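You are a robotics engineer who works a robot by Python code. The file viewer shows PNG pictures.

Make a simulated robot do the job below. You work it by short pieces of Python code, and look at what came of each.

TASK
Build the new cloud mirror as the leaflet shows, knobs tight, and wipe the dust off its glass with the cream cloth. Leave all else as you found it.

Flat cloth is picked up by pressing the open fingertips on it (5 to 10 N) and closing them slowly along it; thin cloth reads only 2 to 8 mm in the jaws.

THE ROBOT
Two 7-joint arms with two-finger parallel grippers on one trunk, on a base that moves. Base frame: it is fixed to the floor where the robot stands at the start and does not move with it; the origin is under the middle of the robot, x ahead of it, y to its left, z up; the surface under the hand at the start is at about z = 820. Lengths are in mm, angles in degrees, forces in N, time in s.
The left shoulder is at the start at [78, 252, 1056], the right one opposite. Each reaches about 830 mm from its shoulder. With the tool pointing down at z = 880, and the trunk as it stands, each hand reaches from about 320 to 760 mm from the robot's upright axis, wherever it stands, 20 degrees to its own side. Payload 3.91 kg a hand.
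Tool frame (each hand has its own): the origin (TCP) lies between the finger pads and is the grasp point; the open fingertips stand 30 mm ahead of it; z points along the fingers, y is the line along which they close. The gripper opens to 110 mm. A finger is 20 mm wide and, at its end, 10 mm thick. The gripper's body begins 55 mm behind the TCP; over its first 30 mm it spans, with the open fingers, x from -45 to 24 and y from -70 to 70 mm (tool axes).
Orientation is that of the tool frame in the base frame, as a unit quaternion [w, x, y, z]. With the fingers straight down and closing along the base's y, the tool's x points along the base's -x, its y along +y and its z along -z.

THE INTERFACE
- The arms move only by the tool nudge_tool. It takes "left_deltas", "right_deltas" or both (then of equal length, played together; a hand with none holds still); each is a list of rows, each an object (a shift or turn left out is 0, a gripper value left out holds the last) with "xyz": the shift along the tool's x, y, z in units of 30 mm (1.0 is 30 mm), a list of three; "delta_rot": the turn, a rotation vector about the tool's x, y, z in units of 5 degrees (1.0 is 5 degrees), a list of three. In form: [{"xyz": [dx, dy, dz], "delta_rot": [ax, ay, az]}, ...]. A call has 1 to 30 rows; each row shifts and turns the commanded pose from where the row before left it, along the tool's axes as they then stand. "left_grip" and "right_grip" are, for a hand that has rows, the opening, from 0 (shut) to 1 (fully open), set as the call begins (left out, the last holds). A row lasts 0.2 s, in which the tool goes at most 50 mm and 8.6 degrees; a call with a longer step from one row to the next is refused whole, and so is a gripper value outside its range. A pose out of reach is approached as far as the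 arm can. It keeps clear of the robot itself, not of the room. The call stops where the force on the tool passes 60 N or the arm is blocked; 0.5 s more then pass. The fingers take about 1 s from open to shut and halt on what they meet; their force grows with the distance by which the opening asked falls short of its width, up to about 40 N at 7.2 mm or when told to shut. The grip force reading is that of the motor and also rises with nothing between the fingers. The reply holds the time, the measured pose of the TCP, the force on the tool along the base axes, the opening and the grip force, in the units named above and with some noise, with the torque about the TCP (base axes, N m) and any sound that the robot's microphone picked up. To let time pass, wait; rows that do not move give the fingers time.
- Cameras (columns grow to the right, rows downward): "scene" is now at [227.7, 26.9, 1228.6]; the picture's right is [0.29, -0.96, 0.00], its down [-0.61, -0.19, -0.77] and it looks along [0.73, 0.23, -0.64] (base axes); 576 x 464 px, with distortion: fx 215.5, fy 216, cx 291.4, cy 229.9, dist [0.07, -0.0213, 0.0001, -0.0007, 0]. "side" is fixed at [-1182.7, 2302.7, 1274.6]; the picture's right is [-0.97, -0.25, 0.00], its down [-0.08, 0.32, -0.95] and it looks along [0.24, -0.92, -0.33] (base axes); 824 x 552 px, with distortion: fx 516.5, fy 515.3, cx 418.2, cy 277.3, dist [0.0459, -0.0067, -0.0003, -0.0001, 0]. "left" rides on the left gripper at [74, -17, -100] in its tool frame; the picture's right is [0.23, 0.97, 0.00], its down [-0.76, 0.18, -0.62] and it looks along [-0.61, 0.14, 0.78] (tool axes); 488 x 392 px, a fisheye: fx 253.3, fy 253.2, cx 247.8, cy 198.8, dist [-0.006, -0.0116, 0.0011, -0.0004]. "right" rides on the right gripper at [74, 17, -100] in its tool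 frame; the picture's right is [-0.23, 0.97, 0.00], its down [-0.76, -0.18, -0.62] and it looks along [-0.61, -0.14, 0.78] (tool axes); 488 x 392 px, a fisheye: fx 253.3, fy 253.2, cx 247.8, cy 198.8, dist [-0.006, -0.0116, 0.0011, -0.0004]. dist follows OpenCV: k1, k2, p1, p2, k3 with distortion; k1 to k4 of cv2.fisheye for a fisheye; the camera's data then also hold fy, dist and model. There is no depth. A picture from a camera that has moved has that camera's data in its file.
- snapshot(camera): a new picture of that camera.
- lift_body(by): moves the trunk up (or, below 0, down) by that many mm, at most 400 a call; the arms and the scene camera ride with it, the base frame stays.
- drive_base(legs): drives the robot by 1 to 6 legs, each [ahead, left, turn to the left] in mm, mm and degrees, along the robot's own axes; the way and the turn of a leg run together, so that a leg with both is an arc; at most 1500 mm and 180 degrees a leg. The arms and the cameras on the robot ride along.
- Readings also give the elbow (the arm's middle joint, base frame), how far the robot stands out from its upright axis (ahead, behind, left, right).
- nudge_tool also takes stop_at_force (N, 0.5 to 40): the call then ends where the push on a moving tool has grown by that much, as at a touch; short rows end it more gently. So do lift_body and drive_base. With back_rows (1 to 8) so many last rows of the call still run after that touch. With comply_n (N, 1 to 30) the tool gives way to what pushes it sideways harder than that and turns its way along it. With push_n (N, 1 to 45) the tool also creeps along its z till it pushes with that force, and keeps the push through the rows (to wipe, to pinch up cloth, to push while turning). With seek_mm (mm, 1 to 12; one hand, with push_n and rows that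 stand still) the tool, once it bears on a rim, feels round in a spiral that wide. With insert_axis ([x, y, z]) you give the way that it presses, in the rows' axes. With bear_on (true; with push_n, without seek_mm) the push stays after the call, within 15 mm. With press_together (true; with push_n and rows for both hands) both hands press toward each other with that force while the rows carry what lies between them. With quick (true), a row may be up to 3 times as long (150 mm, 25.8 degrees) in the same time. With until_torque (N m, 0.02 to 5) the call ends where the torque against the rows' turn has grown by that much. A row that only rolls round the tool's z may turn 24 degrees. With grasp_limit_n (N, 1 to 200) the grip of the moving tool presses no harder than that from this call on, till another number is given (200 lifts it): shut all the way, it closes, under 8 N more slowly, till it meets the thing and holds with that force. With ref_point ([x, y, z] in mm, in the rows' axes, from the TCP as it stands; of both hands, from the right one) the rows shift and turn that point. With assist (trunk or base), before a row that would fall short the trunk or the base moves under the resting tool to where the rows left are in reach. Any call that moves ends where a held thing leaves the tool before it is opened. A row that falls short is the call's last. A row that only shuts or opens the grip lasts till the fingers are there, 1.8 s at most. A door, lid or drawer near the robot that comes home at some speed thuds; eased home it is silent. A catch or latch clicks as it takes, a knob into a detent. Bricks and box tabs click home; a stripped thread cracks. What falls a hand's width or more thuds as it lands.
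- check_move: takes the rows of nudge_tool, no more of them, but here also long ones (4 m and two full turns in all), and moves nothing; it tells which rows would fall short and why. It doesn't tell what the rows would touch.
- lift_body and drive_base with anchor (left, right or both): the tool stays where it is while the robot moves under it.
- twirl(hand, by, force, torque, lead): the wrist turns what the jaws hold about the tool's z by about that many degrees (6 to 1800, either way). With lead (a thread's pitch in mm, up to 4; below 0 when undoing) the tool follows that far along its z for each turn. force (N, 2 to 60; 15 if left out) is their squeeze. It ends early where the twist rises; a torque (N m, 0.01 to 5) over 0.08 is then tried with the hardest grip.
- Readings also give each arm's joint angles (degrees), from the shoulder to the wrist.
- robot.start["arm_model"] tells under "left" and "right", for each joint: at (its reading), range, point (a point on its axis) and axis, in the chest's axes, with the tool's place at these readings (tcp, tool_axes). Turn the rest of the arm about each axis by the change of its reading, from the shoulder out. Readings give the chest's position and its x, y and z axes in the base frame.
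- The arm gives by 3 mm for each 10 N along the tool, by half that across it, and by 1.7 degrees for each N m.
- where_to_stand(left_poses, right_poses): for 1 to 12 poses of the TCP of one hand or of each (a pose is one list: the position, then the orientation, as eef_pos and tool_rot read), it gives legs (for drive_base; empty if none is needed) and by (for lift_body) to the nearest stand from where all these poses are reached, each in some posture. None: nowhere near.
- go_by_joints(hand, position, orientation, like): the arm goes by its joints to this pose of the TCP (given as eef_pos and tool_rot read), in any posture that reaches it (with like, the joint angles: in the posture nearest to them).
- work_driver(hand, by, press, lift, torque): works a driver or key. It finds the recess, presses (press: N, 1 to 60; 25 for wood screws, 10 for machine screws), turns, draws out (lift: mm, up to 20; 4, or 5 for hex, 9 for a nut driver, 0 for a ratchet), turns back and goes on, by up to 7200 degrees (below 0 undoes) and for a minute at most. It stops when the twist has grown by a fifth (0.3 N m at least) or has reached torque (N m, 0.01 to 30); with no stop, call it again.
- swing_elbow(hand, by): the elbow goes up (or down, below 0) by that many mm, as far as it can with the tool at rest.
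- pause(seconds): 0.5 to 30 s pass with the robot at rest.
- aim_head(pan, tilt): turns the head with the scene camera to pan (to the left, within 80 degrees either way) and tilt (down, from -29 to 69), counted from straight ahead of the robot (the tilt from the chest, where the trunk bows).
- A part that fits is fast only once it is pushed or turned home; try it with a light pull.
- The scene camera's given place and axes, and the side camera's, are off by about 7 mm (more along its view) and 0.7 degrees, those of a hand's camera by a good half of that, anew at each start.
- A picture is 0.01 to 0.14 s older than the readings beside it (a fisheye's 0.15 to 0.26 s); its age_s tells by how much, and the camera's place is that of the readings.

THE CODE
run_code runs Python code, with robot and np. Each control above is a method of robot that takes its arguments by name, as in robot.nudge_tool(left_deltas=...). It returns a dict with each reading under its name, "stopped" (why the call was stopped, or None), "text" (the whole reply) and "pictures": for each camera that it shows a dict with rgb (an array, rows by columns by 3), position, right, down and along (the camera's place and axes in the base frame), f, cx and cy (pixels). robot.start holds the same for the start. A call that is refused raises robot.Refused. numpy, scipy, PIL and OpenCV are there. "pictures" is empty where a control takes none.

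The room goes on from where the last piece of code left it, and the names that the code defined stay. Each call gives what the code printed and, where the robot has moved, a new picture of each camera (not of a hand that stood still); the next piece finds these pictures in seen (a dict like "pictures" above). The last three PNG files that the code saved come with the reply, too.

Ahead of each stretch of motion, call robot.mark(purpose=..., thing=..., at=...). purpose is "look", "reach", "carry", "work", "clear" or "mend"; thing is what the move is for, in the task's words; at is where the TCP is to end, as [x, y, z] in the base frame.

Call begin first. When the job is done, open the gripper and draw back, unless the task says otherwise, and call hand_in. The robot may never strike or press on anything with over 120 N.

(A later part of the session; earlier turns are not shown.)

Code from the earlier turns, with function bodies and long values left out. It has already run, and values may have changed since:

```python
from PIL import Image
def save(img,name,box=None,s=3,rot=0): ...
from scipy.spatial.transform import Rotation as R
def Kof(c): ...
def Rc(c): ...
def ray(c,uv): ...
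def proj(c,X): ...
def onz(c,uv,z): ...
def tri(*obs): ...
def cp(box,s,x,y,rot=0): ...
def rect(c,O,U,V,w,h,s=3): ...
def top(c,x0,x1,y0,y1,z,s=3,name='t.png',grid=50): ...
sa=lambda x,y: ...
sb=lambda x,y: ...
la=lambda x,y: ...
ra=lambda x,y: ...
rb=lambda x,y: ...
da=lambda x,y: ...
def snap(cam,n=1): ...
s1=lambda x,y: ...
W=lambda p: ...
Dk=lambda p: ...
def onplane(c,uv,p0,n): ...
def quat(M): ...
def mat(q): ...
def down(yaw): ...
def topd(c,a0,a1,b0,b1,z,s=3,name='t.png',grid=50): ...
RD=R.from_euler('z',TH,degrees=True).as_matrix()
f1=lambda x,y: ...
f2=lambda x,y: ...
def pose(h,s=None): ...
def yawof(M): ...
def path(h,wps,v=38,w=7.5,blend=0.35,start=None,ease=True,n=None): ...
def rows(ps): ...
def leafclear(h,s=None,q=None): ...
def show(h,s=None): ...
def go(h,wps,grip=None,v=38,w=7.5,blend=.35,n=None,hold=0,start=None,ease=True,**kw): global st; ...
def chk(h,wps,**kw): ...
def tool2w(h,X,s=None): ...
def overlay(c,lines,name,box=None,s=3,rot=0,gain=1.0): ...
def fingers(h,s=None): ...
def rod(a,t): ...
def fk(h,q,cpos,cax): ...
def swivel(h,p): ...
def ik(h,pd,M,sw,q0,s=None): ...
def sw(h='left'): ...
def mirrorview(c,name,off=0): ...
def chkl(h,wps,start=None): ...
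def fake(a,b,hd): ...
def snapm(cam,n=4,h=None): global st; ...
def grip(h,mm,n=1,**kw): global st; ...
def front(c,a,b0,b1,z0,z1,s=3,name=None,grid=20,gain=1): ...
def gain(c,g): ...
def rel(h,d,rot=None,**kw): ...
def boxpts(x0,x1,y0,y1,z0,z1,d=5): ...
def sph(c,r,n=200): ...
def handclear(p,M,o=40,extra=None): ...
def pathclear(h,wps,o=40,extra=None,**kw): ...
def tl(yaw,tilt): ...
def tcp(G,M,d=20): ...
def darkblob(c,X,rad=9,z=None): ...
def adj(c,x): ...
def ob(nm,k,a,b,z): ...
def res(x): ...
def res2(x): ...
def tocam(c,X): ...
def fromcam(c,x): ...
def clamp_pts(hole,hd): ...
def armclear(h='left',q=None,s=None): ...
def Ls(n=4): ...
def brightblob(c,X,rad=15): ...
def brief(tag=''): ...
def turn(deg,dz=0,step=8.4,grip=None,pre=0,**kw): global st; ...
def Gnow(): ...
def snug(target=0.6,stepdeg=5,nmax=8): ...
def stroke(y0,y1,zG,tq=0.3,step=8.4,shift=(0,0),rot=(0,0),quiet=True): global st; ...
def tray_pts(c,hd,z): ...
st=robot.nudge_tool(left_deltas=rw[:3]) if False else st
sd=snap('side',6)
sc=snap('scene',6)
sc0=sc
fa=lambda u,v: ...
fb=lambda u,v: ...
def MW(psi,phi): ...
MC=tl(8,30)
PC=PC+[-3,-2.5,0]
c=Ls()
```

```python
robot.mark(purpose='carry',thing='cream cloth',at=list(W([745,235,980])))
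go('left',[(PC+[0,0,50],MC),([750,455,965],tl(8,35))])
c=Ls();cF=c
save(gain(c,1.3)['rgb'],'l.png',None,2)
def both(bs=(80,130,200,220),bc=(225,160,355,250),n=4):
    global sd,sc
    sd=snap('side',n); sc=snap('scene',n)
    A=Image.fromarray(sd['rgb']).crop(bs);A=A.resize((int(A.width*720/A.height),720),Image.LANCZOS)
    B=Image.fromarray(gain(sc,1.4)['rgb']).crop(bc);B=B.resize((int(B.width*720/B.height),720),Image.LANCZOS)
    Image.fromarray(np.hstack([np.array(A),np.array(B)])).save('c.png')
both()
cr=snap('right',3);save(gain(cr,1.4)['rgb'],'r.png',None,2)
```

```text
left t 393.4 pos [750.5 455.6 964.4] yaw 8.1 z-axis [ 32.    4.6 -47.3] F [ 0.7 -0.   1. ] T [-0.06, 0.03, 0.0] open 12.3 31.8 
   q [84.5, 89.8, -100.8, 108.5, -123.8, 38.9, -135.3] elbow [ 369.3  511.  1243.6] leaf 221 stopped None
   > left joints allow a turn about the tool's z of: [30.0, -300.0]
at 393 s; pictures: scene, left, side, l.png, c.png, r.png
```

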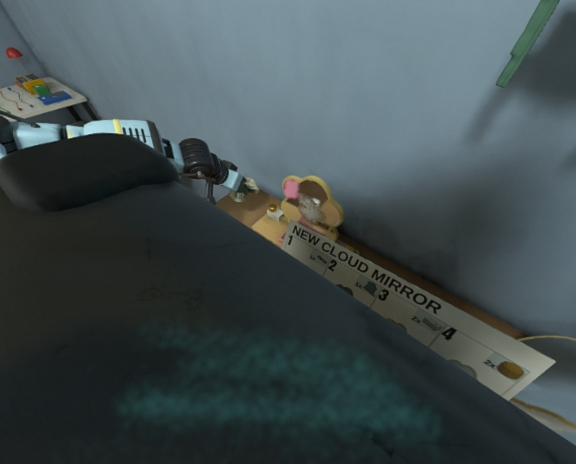

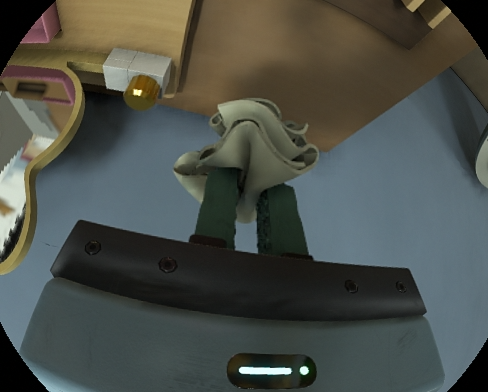

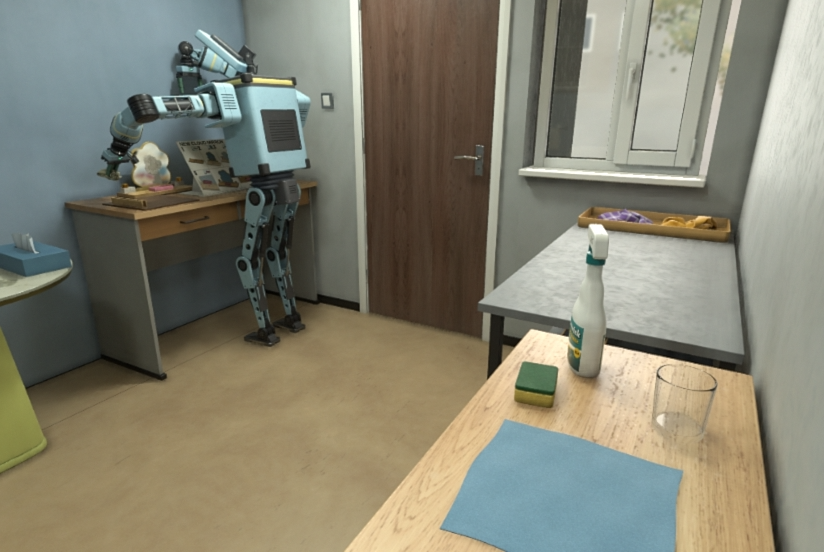

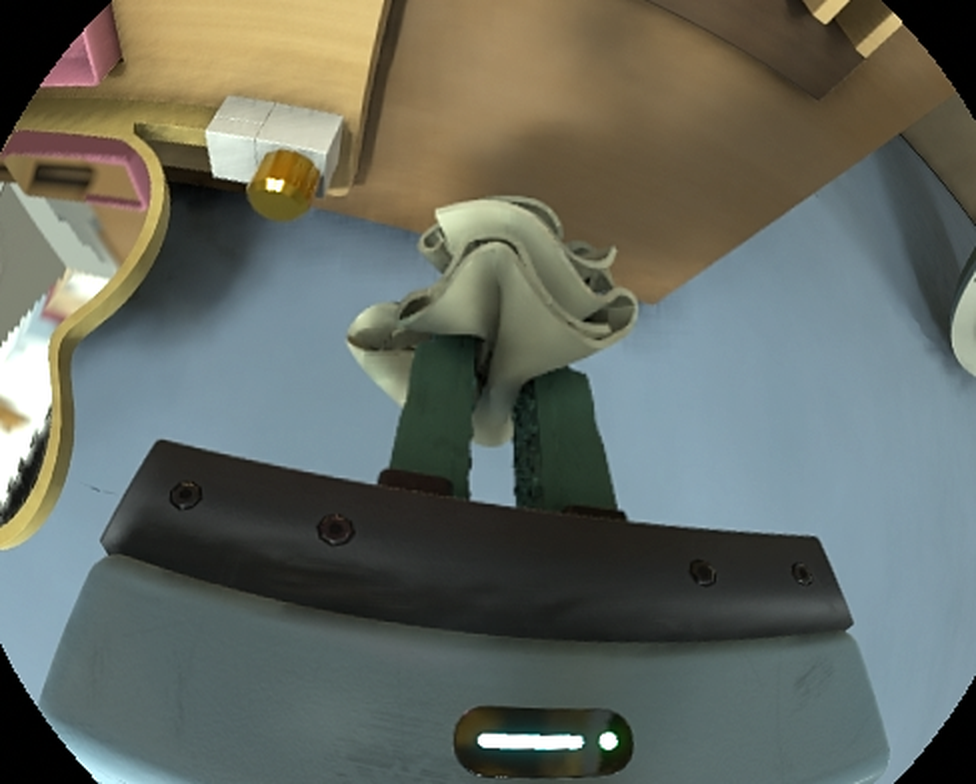

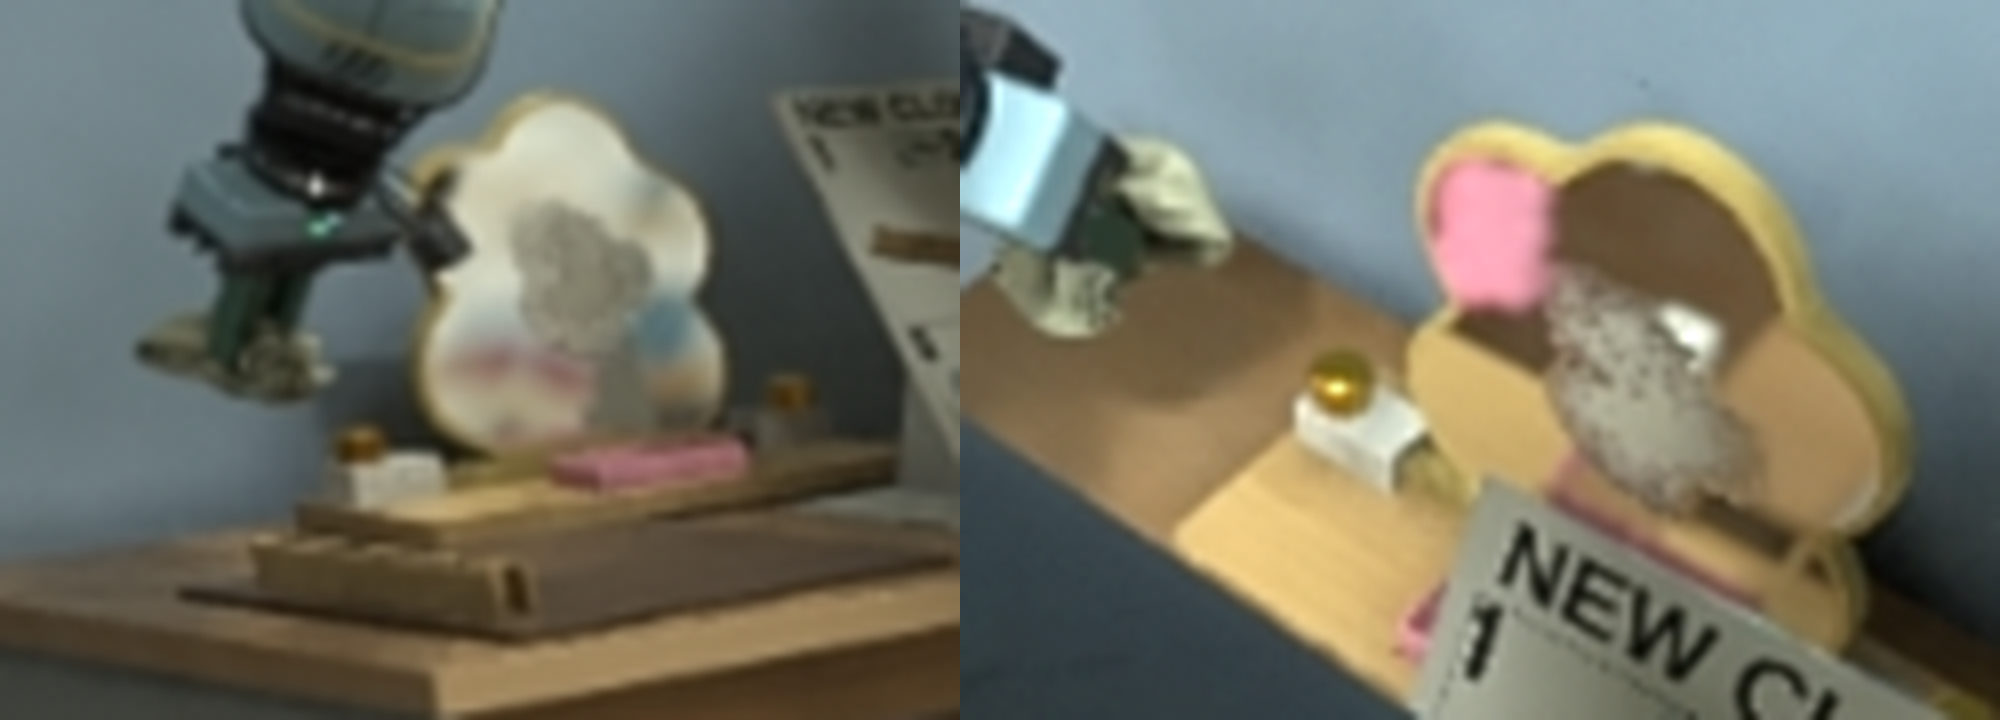

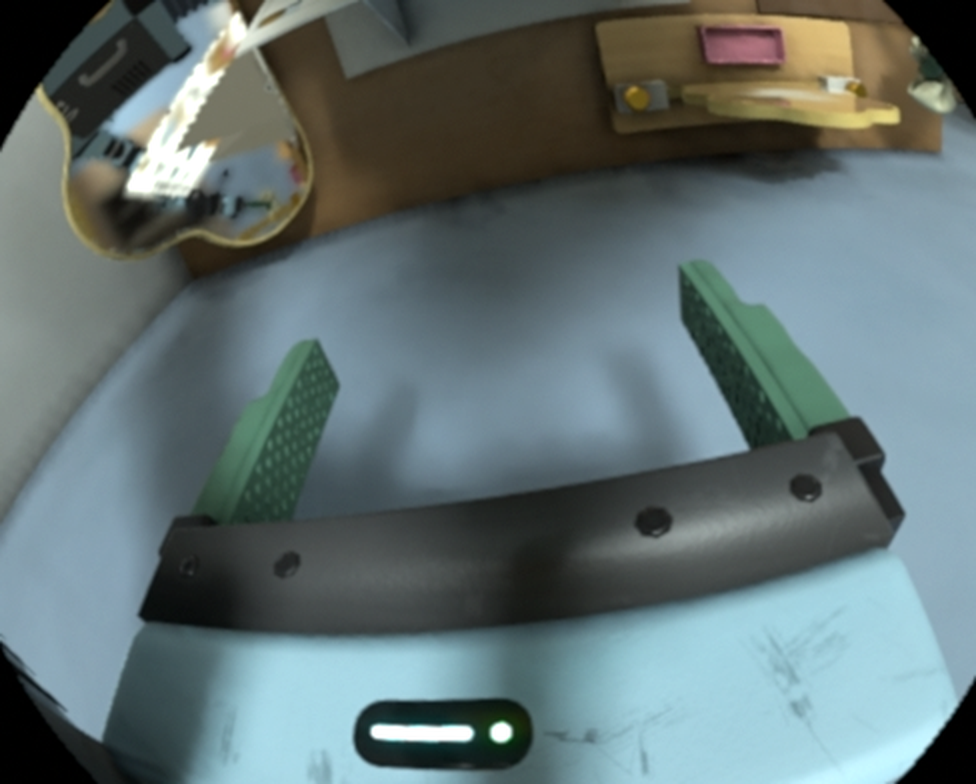

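```python
MG=MW(70,30);PG=tcp([765,242,1003],MG,30)
q0=np.array(st['left_joint angles']);print(sw())
q1,ok,m=ik('left',PG,MG,sw()-5,np.array([60,80,-100,115,-75,-30,35.]));print(q1.round(),ok,m)
p0,M0=pose('left')
def jpath(q0,q1,p0,M0,p1,M1,n=40):
    out=[];F=[fk('left',q0+(q1-q0)*t,st['chest position'],st['chest axes']) for t in np.linspace(0,1,n+1)]
    e0=R.from_matrix(M0@F[0][1].T).as_rotvec();e1=R.from_matrix(M1@F[-1][1].T).as_rotvec()
    for t,(P,N) in zip(np.linspace(0,1,n+1),F):
        out.append((Dk(P[7])+(1-t)*(p0-Dk(F[0][0][7]))+t*(p1-Dk(F[-1][0][7])),R.from_rotvec((1-t)*e0+t*e1).as_matrix()@R.from_matrix(N).as_matrix()))
    return out
J=jpath(q0,q1,p0,M0,PG,MG,10)
nn=np.array([.5,0,.866]);uu=np.array([.866,0,-.5])
CL=np.array([np.array([0,0,30])+i*uu+j*np.array([0,1,0])+k*nn for i in np.linspace(-58,58,9) for j in (-38,0,38) for k in (-20,14)])
for p,M in J: print(p.round(),(RD.T@M[:,2]).round(2),(RD.T@M[:,0]).round(2),handclear(p,M,12,CL).round())
print(sum(np.degrees(R.from_matrix(a[1].T@b[1]).magnitude()) for a,b in zip(J[:-1],J[1:])))
```

```text
74
[ 31.  85. -64. 123. -80. -26.  39.] True 21.198187967145373
[750. 456. 964.] [ 0.6  0.1 -0.8] [-0.8 -0.1 -0.6] [ 96. 215.  74. 921.]
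[752. 420. 959.] [ 0.6 -0.1 -0.8] [-0.7 -0.5 -0.5] [ 61. 181.  67. 908.]
[752. 387. 957.] [ 0.6 -0.2 -0.8] [-0.6 -0.7 -0.3] [ 31. 142.  64. 895.]
[751. 356. 958.] [ 0.6 -0.3 -0.7] [-0.4 -0.9 -0. ] [ 16. 115.  66. 882.]
[749. 329. 962.] [ 0.7 -0.4 -0.7] [-0.2 -0.9  0.3] [  5. 102.  72. 876.]
[747. 305. 968.] [ 0.7 -0.5 -0.6] [-0.  -0.8  0.6] [  1. 105.  81. 880.]
[745. 285. 976.] [ 0.7 -0.5 -0.5] [ 0.2 -0.5  0.8] [  1. 102.  92. 895.]
[744. 271. 985.] [ 0.8 -0.5 -0.4] [ 0.4 -0.2  0.9] [  5.  86. 103. 910.]
[742. 261. 993.] [ 0.8 -0.5 -0.3] [0.5 0.2 0.8] [ 12.  76. 110. 913.]
[ 741.  256. 1001.] [ 0.8 -0.5 -0.2] [0.5 0.6 0.6] [ 18.  69. 116. 926.]
[ 739.  256. 1008.] [ 0.9 -0.5 -0.2] [0.5 0.8 0.3] [ 28.  77. 126. 947.]
230.53564262083438
at 393 s; pictures: none, as the robot has not moved
```

```python
J=jpath(q0,q1,p0,M0,PG,MG,58)
T=np.linspace(0,1,59)
J=[(p+np.array([-28,22,28])*np.sin(np.pi*t),M) for t,(p,M) in zip(T,J)]
PS=[J[0]]+J[1::2]+[J[-1]];print(len(PS)-1)
RW=rows(PS);print(max(np.linalg.norm(r['delta_rot'])*5 for r in RW),max(np.linalg.norm(r['xyz'])*30 for r in RW))
C=np.array([handclear(p,M,12,CL) for p,M in PS]);print(C.T.round())
print(robot.check_move(left_deltas=RW)['text'])
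q=q0
for p,M in PS[::3]:
    q,ok,m=ik('left',p,M,70,q);print(q.round(),ok,round(m),armclear('left',q))
```

```text
30
8.247509873463212 10.149802514031142
[[ 96.  93.  84.  75.  68.  61.  57.  54.  48.  42.  38.  35.  32.  29.  28.  27.  23.  20.  21.  23.  26.  28.  30.  30.  29.  27.  27.  27.  27.  28.  28.]
 [215. 213. 206. 192. 180. 168. 157. 148. 139. 133. 128. 124. 122. 122. 124. 119. 112. 107. 104. 103.  98.  94.  92.  86.  80.  75.  72.  72.  72.  75.  77.]
 [ 74.  74.  74.  75.  76.  78.  80.  82.  85.  88.  91.  94.  98. 101. 105. 109. 112. 115. 118. 121. 124. 126. 128. 127. 126. 125. 125. 124. 125. 126. 126.]
 [921. 920. 917. 916. 917. 915. 912. 909. 907. 905. 903. 903. 903. 904. 905. 908. 912. 916. 922. 927. 933. 932. 930. 929. 929. 930. 933. 936. 940. 945. 947.]]
every row is in reach
[ 158.   86. -177.  108. -124.   36. -132.] True -30 (213, 232)
[-174.   87.  155.  111. -118.   31. -120.] True -108 (220, 232)
[-144.   86.  124.  113. -110.   25. -106.] True -78 (228, 232)
[-125.   85.  105.  116. -101.   19.  -93.] True -59 (234, 231)
[-114.   85.   92.  118.  -90.   14.  -82.] True -48 (238, 228)
[-104.   85.   81.  120.  -74.    9.  -76.] True -38 (239, 223)
[-94.  85.  70. 121. -33.   4. -94.] True -28 (237, 214)
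[ -78.   86.   52.  122.   53.    5. -158.] True -12 (232, 203)
[ -46.   87.   17.  123.   82.   11. -165.] True 7 (226, 190)
[  -1.   86.  -30.  123.   93.   19. -154.] True 18 (219, 175)
[  22.   85.  -56.  123.  100.   25. -141.] True 21 (213, 162)
at 393 s; pictures: scene, side
```

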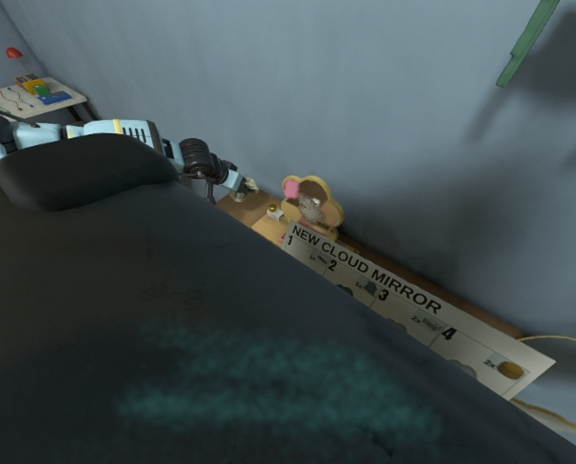

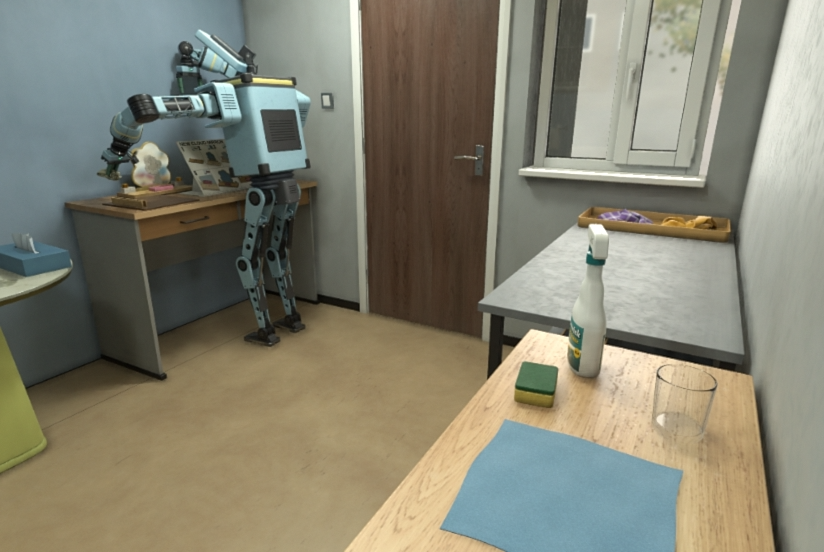

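```python
robot.mark(purpose='carry',thing='cream cloth',at=list(W(PG)))
st=robot.nudge_tool(left_deltas=RW[:29]);show('left');print(PG,np.degrees(R.from_matrix(MG.T@pose('left')[1]).magnitude()),armclear())
c=Ls();cG=c
save(gain(c,1.2)['rgb'],'l.png',None,2)
both()
cr=snap('right',3);save(gain(cr,1.4)['rgb'],'r.png',(280,0,488,100),5)
```

```text
left t 400.3 pos [ 738.2  256.2 1008.9] yaw 237.0 z-axis [ 49.3 -27.4  -9.9] F [-0.2 -0.3 -0.2] T [0.19, -0.09, -0.03] open 10.2 39.7 
   q [87.0, 84.9, -123.8, 122.5, 98.8, 30.5, -141.6] elbow [ 390.7  508.  1230.8] leaf 90 stopped None
   > left joints allow a turn about the tool's z of: [30.0, -310.0]
[ 739.   256.1 1008.1] 4.211599069222755 (212, 164)
at 402 s; pictures: scene, left, side, l.png, c.png, r.png
```

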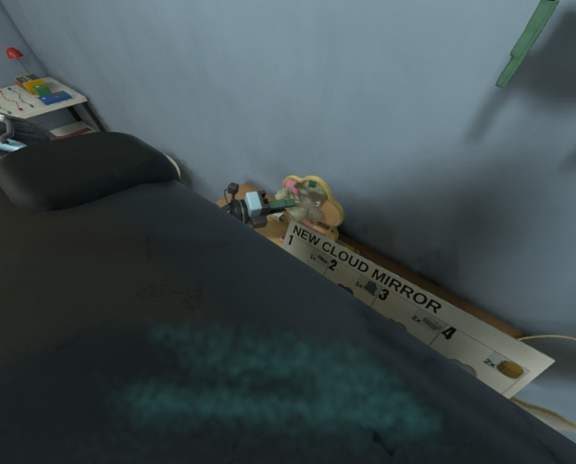

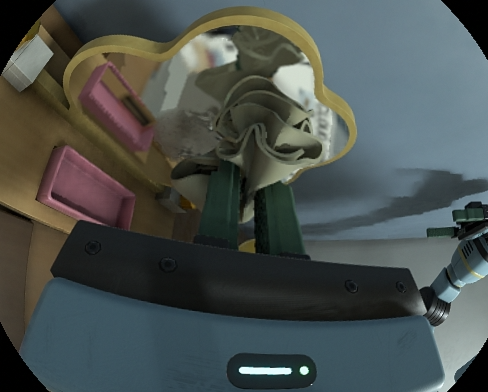

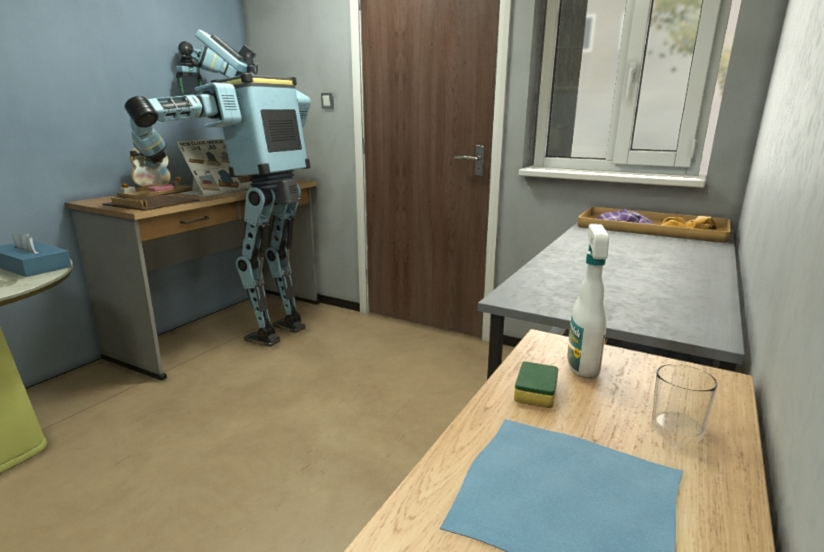

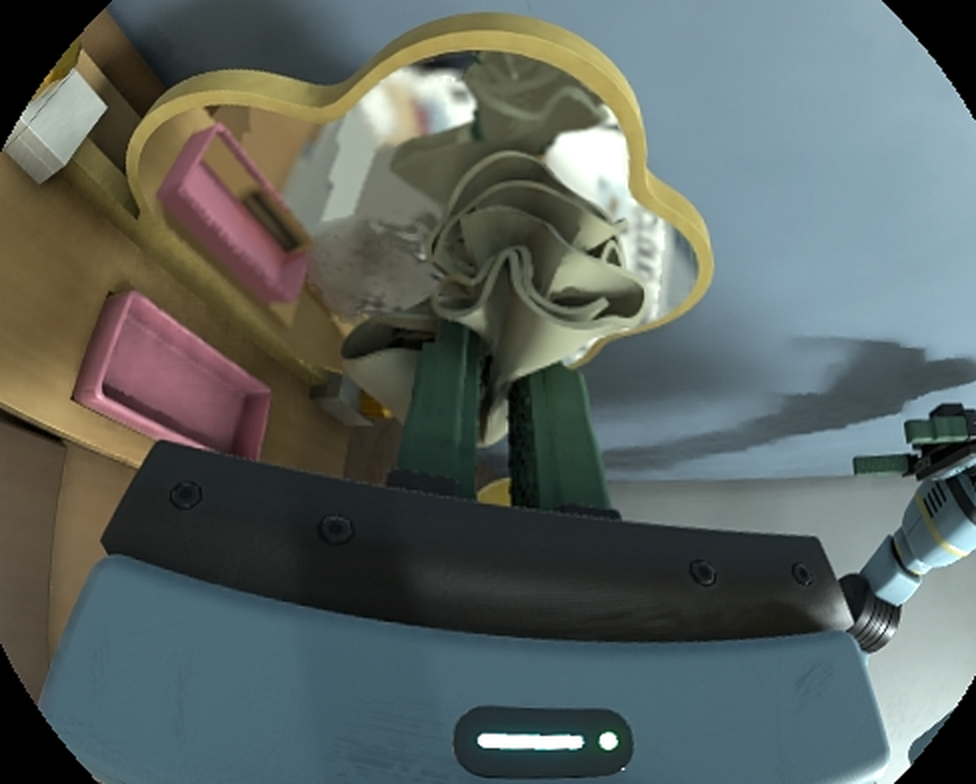

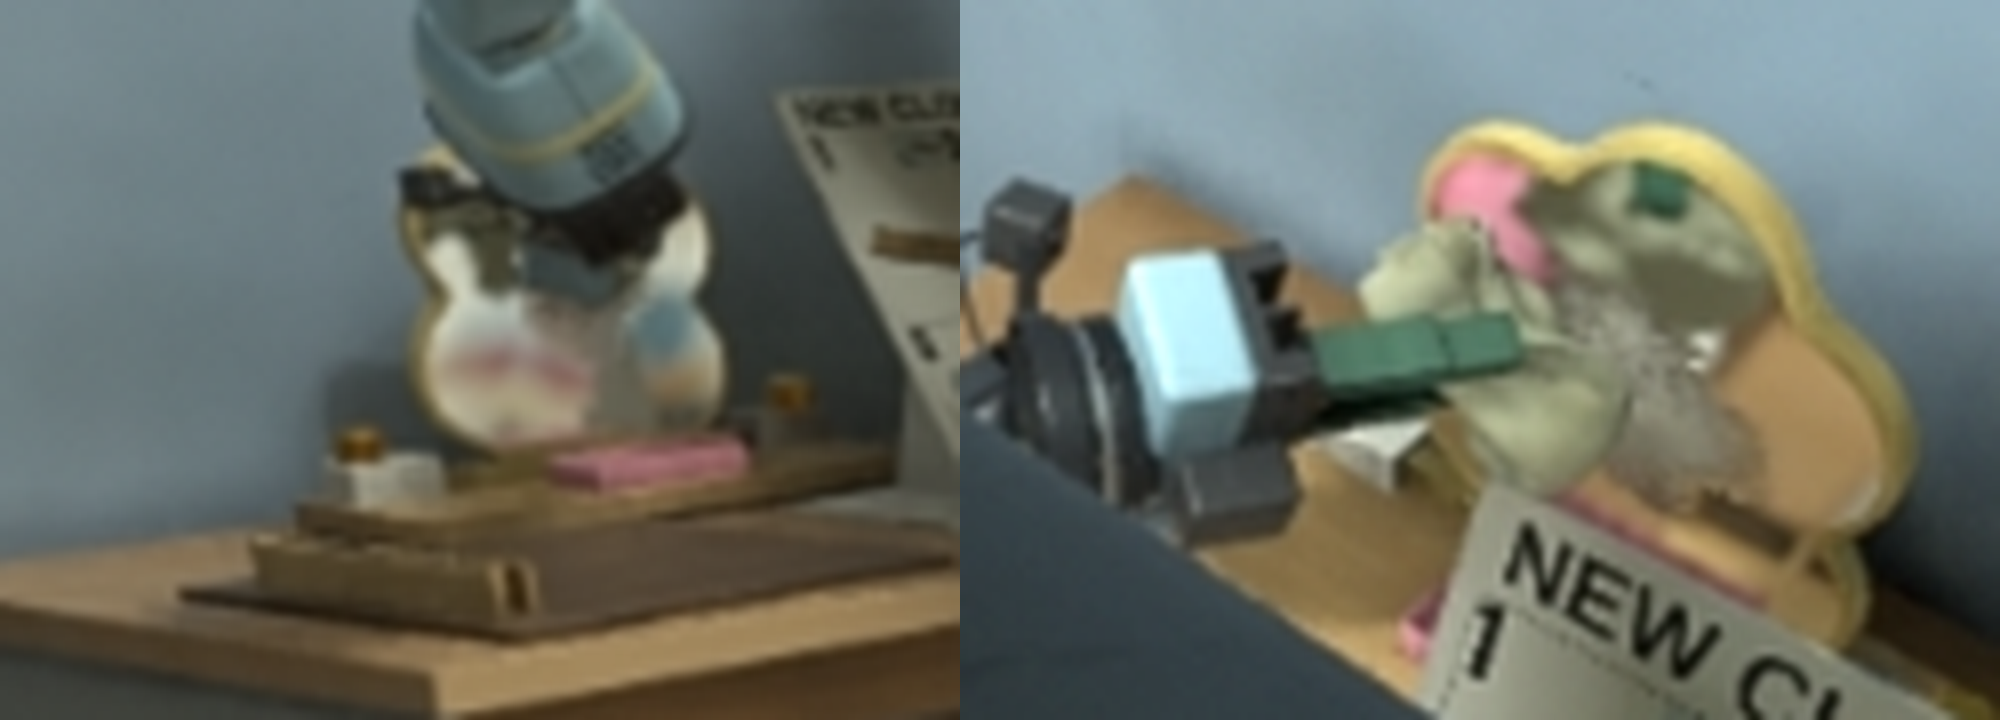

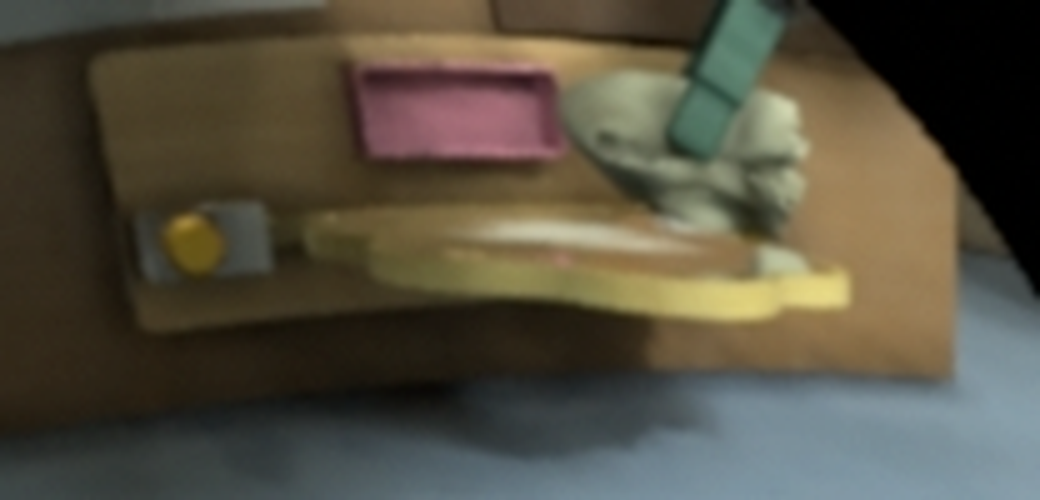

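```python
def tip(): p,M=pose('left');return (p+30*(RD.T@M[:,2])).round(1)
P1=tcp([800,238,1000],MG,30)
robot.mark(purpose='work',thing='dust on the mirror glass',at=list(W(tcp([797,182,932],MG,30))))
go('left',[(P1,MG)],n=14,ease=False,stop_at_force=3)
print(tip(),st['text'][:330])
def look():
    global c,cr
    c=Ls();save(gain(c,1.2)['rgb'],'l.png',None,2);both()
    cr=snap('right',3);save(gain(cr,1.4)['rgb'],'r.png',(280,0,488,100),5)
look()
```

```text
left t 405.8 pos [ 770.   253.5 1005.1] yaw 238.1 z-axis [ 49.5 -27.1 -10.1] F [-2.4  0.   0.7] T [0.16, -0.03, -0.02] open 10.2 40.5 
   q [86.7, 79.8, -121.6, 117.7, 102.1, 30.2, -137.4] elbow [ 420.8  500.  1225. ] leaf 94 stopped stopped in row 14 (left hand): the force on the tool changed by as much as was asked; the commanded pose now lies on the row's line, as far along as the tool got
   > left joints allow a turn about the tool's z of: [30.0, -310.0]
   > stopped in row 14 (left hand): the force on the tool changed by as much as was asked; the commanded pose now lies on the row's line, as far along as the tool got
[795.9 239.3 999.8] time: 405.8
left_eef_pos: [808.5, 59.7, 1005.1]
left_tool_rot: [0.542, 0.741, 0.197, 0.344]
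left_force: [-2.3, 0.6, 0.7]
left_torque: [0.15, -0.07, -0.02]
left_opening: 10.2
left_grasp_force: 40.5
left_joint angles: [86.7, 79.8, -121.6, 117.7, 102.1, 30.2, -137.4]
left_elbow: [529.3, 383.3, 1225.0]
right_eef_pos: [768.1, -285.6,
at 406 s; pictures: scene, left, side, l.png, c.png, r.png
```

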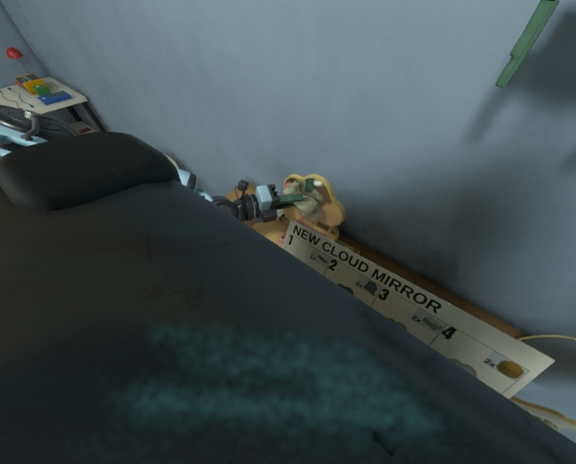

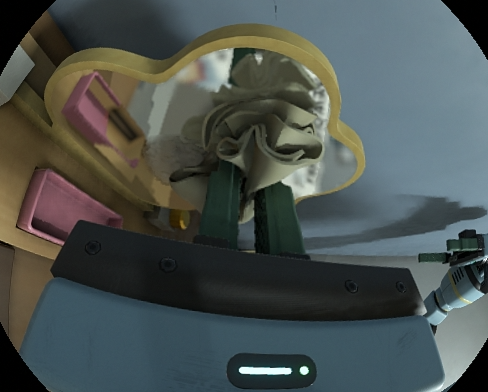

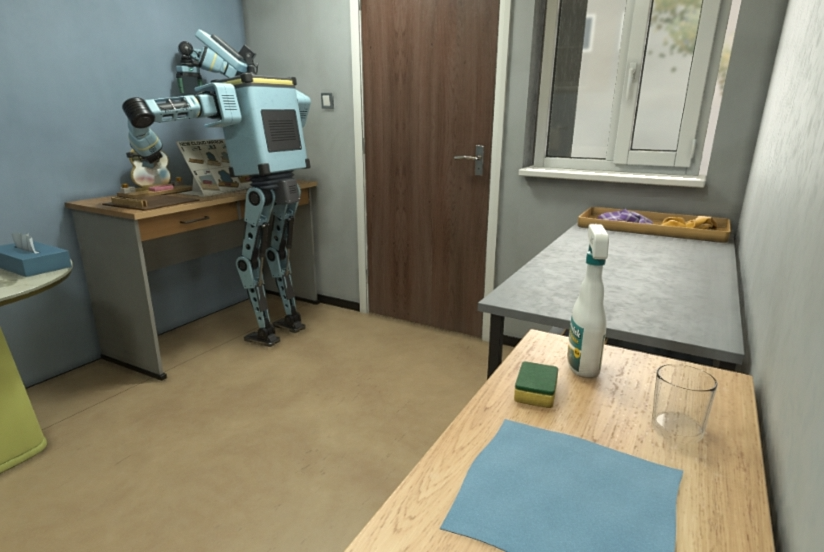

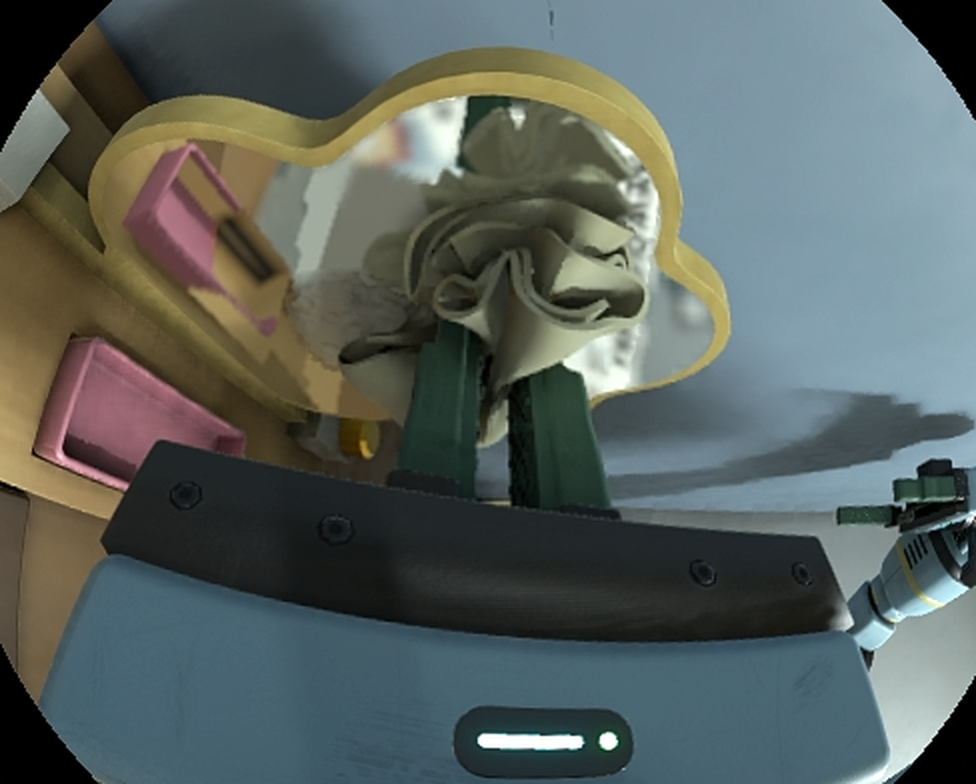

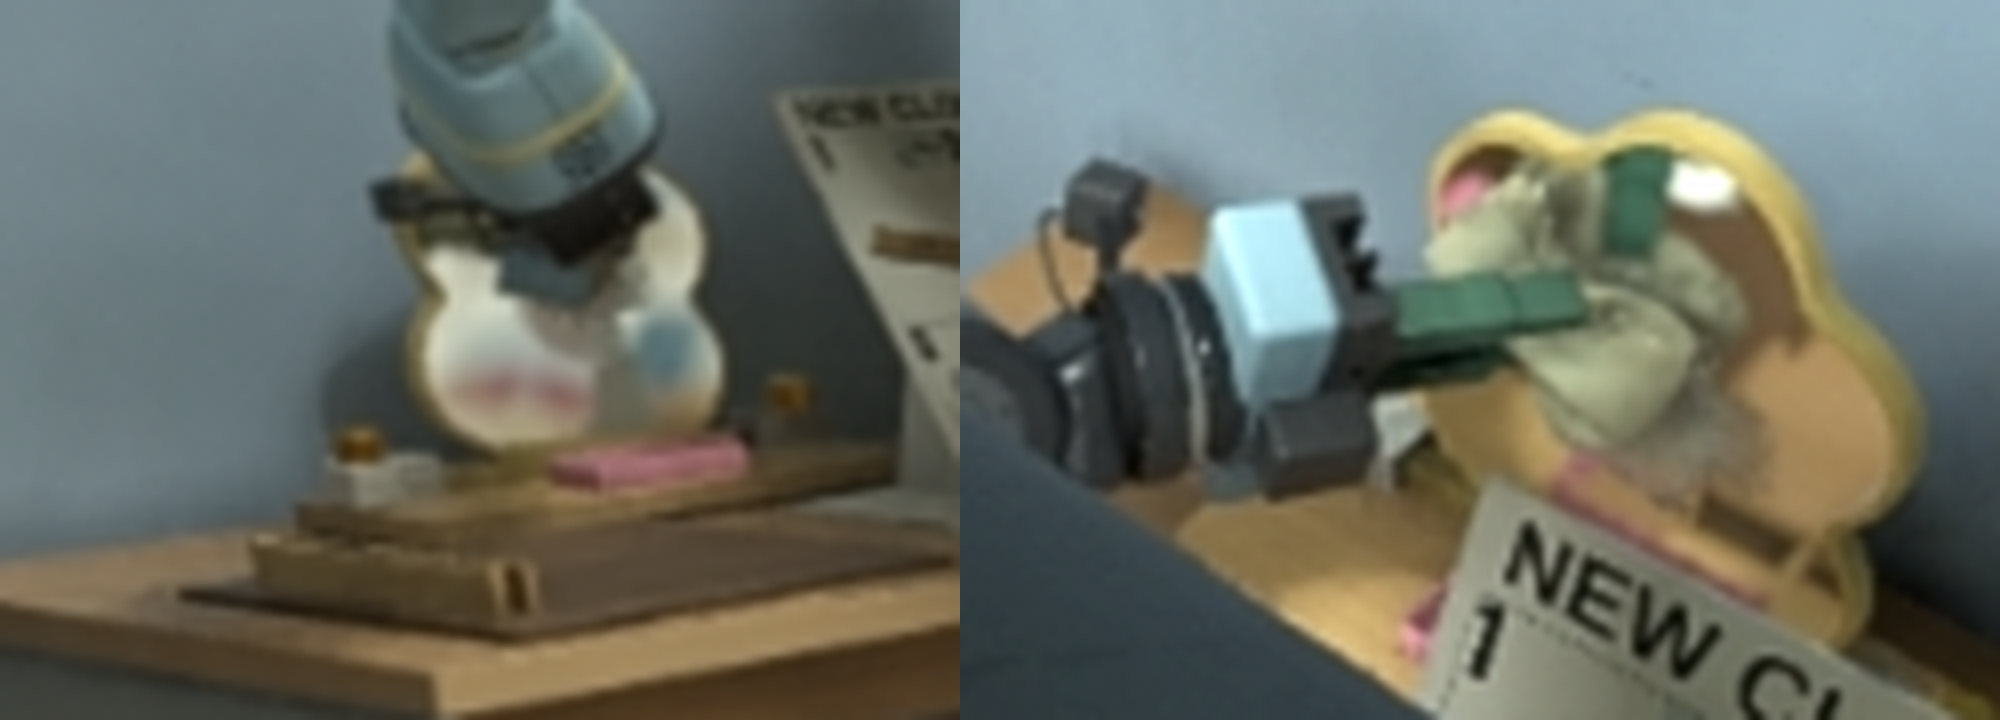

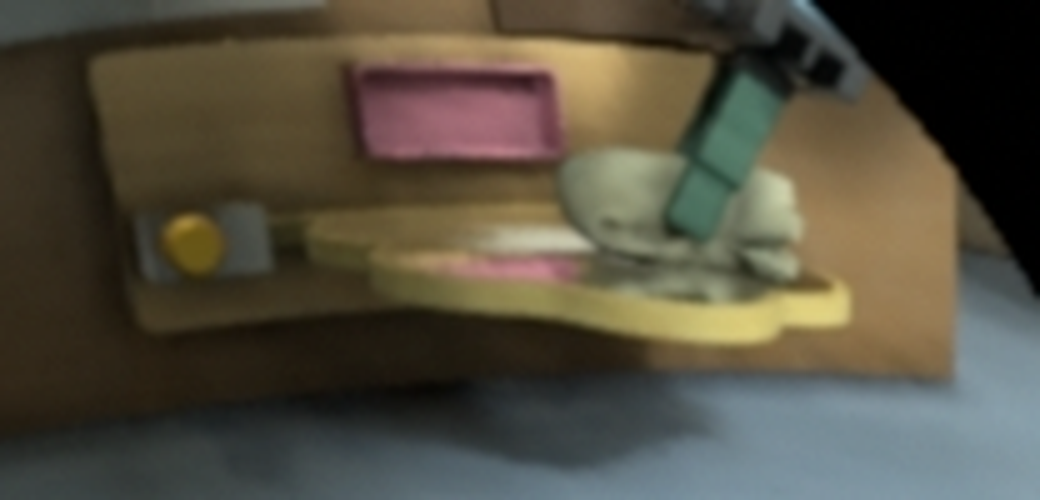

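```python
def wipe(pts,v=12,push=3,**kw):
    a=tip()[0];M=pose('left')[1]
    wps=[(tcp([a,b,z],M,30),M) for b,z in pts]
    pathclear('left',wps,o=12,v=v)
    go('left',wps,v=v,push_n=push,insert_axis=[float(x) for x in M.T@W([1,0,0])],**kw);print(tip())
wipe([(238,932)])
print(st['text'][:200],st['text'][-300:])
look()
```

```text
rows 7 
 mirror [6, 6, 6, 6, 6, 6, 6, 6] 
 leaflet 86 wall 103 lowest 882
left t 407.6 pos [769.3 251.3 937.2] yaw 238.0 z-axis [ 49.4 -27.2 -10. ] F [-4.5  0.5  0.3] T [0.2, -0.14, -0.04] open 10.2 39.9 
   q [77.7, 71.6, -122.8, 108.1, 96.1, 40.1, -132.1] elbow [ 458.3  485.8 1198.5] leaf 108 stopped None
   > left joints allow a turn about the tool's z of: [40.0, -300.0]
[795.1 237.  932. ]
time: 407.6
left_eef_pos: [807.2, 57.7, 937.2]
left_tool_rot: [0.543, 0.741, 0.196, 0.344]
left_force: [-4.2, 1.6, 0.3]
left_torque: [0.16, -0.18, -0.04]
left_opening: 10.2
left_grasp_force: 39.9
left  -300.0]
trunk travel left (down, up): [-511.0, 3.0]
robot x, y, heading: [305.5, -151.5, -14.2]
stands out: [530.0, 280.0, 633.0, 313.0]
chest position: [292.3, -148.2, 1260.6]
chest axes: [[0.9612, -0.2417, -0.1327], [0.2439, 0.9698, 0.0001], [0.1287, -0.0324, 0.9912]]
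head pan, tilt: [37.9, 50.1]
at 408 s; pictures: scene, left, side, l.png, c.png, r.png
```

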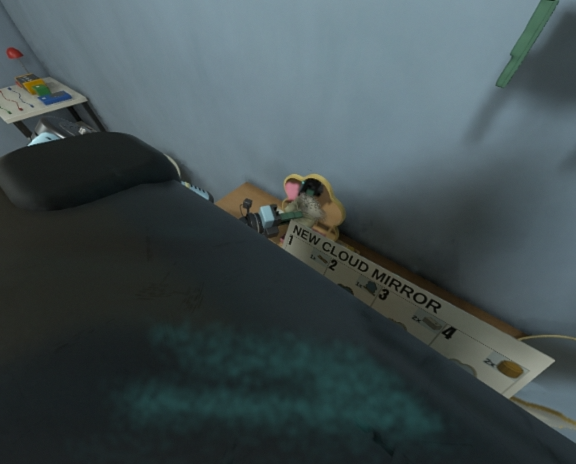

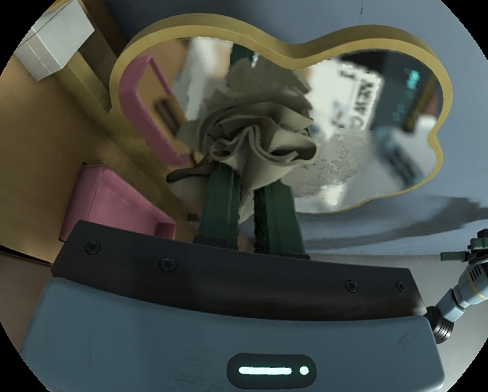

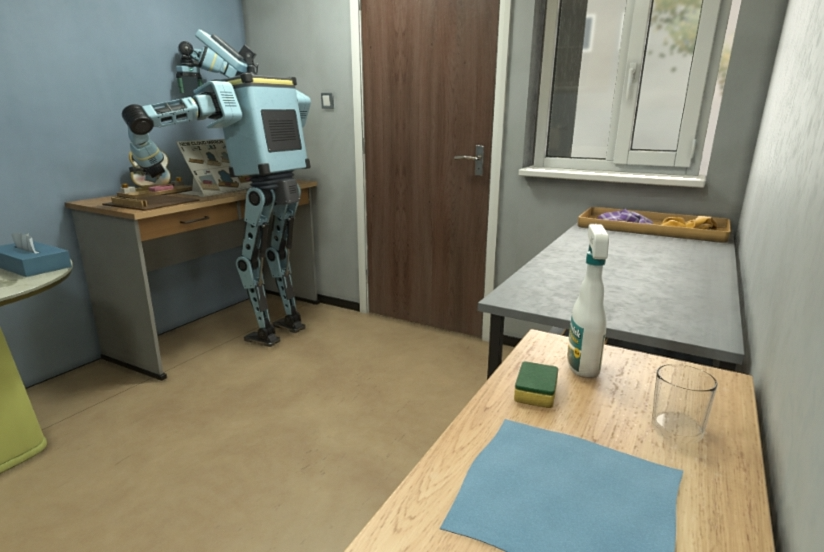

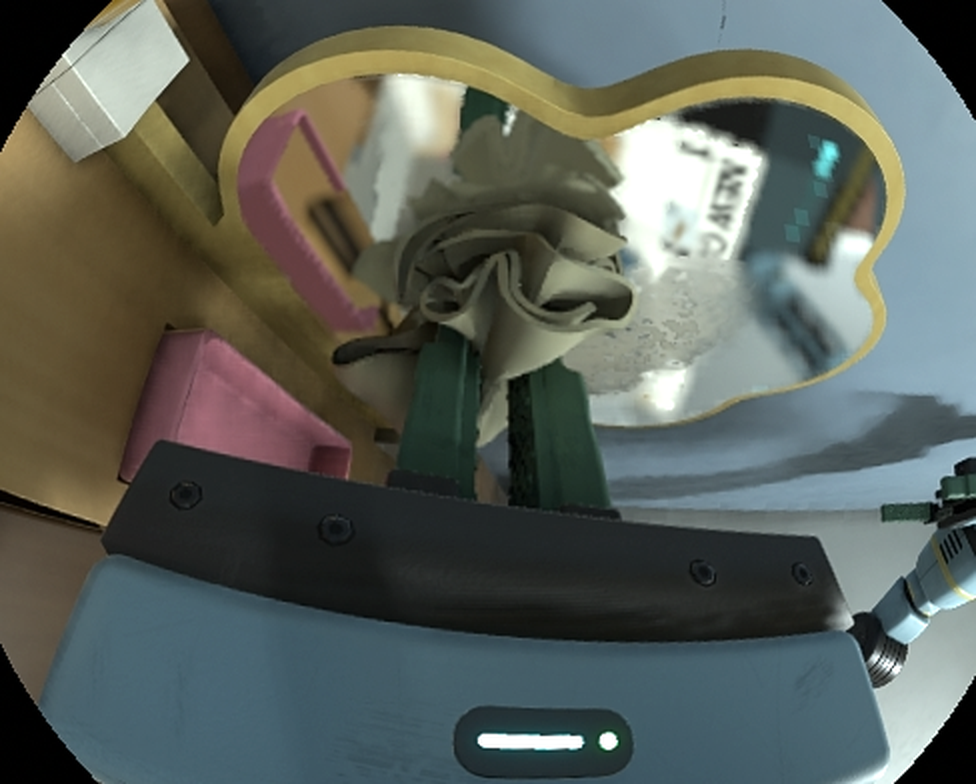

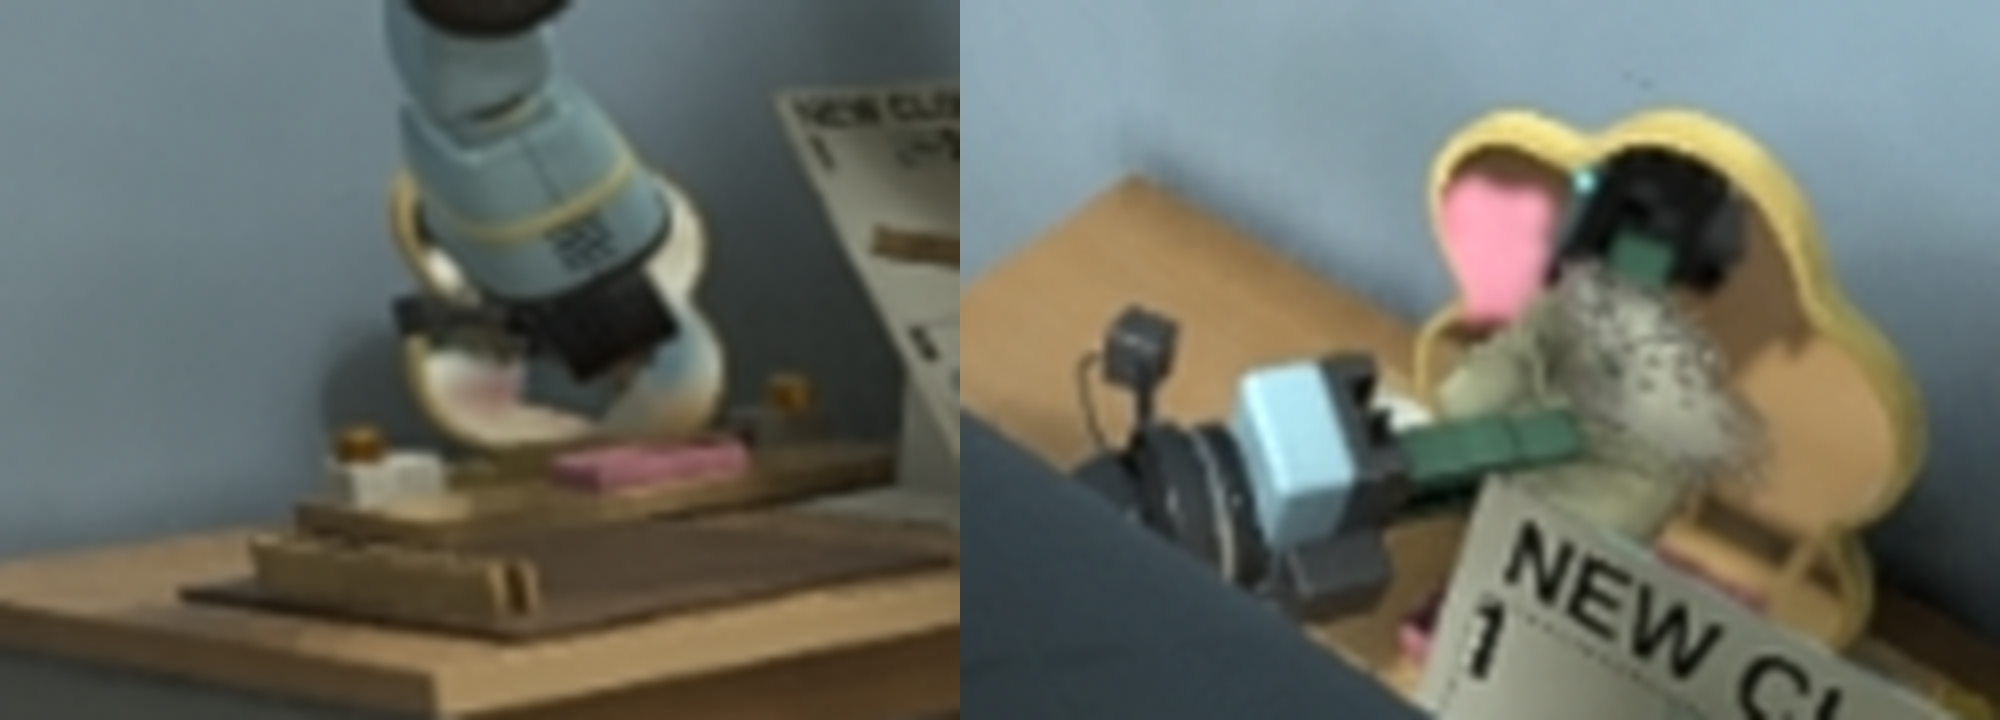

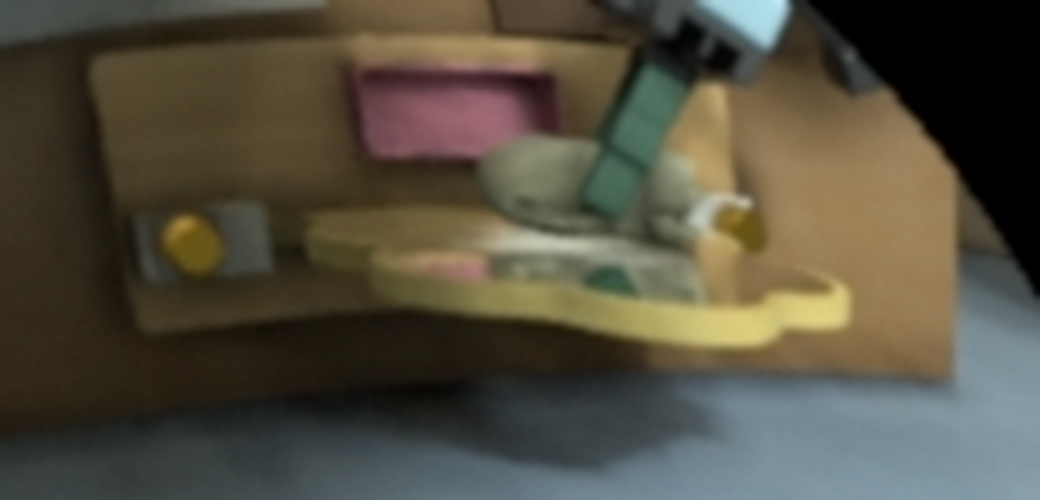

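```python
def dust(g=1.2):
    a=front(sc,811,130,310,885,1065,4,gain=1.5);b=front(c,813,130,310,870,1050,4,gain=g);a0=front(sc0,807,130,310,885,1065,4,gain=1.5)
    Image.fromarray(np.hstack([a0,a,b])).save('d.png')
dust()
save(gain(c,1.2)['rgb'],'l.png',(260,90,420,220),6)
```

```text
at 408 s; pictures: l.png
```

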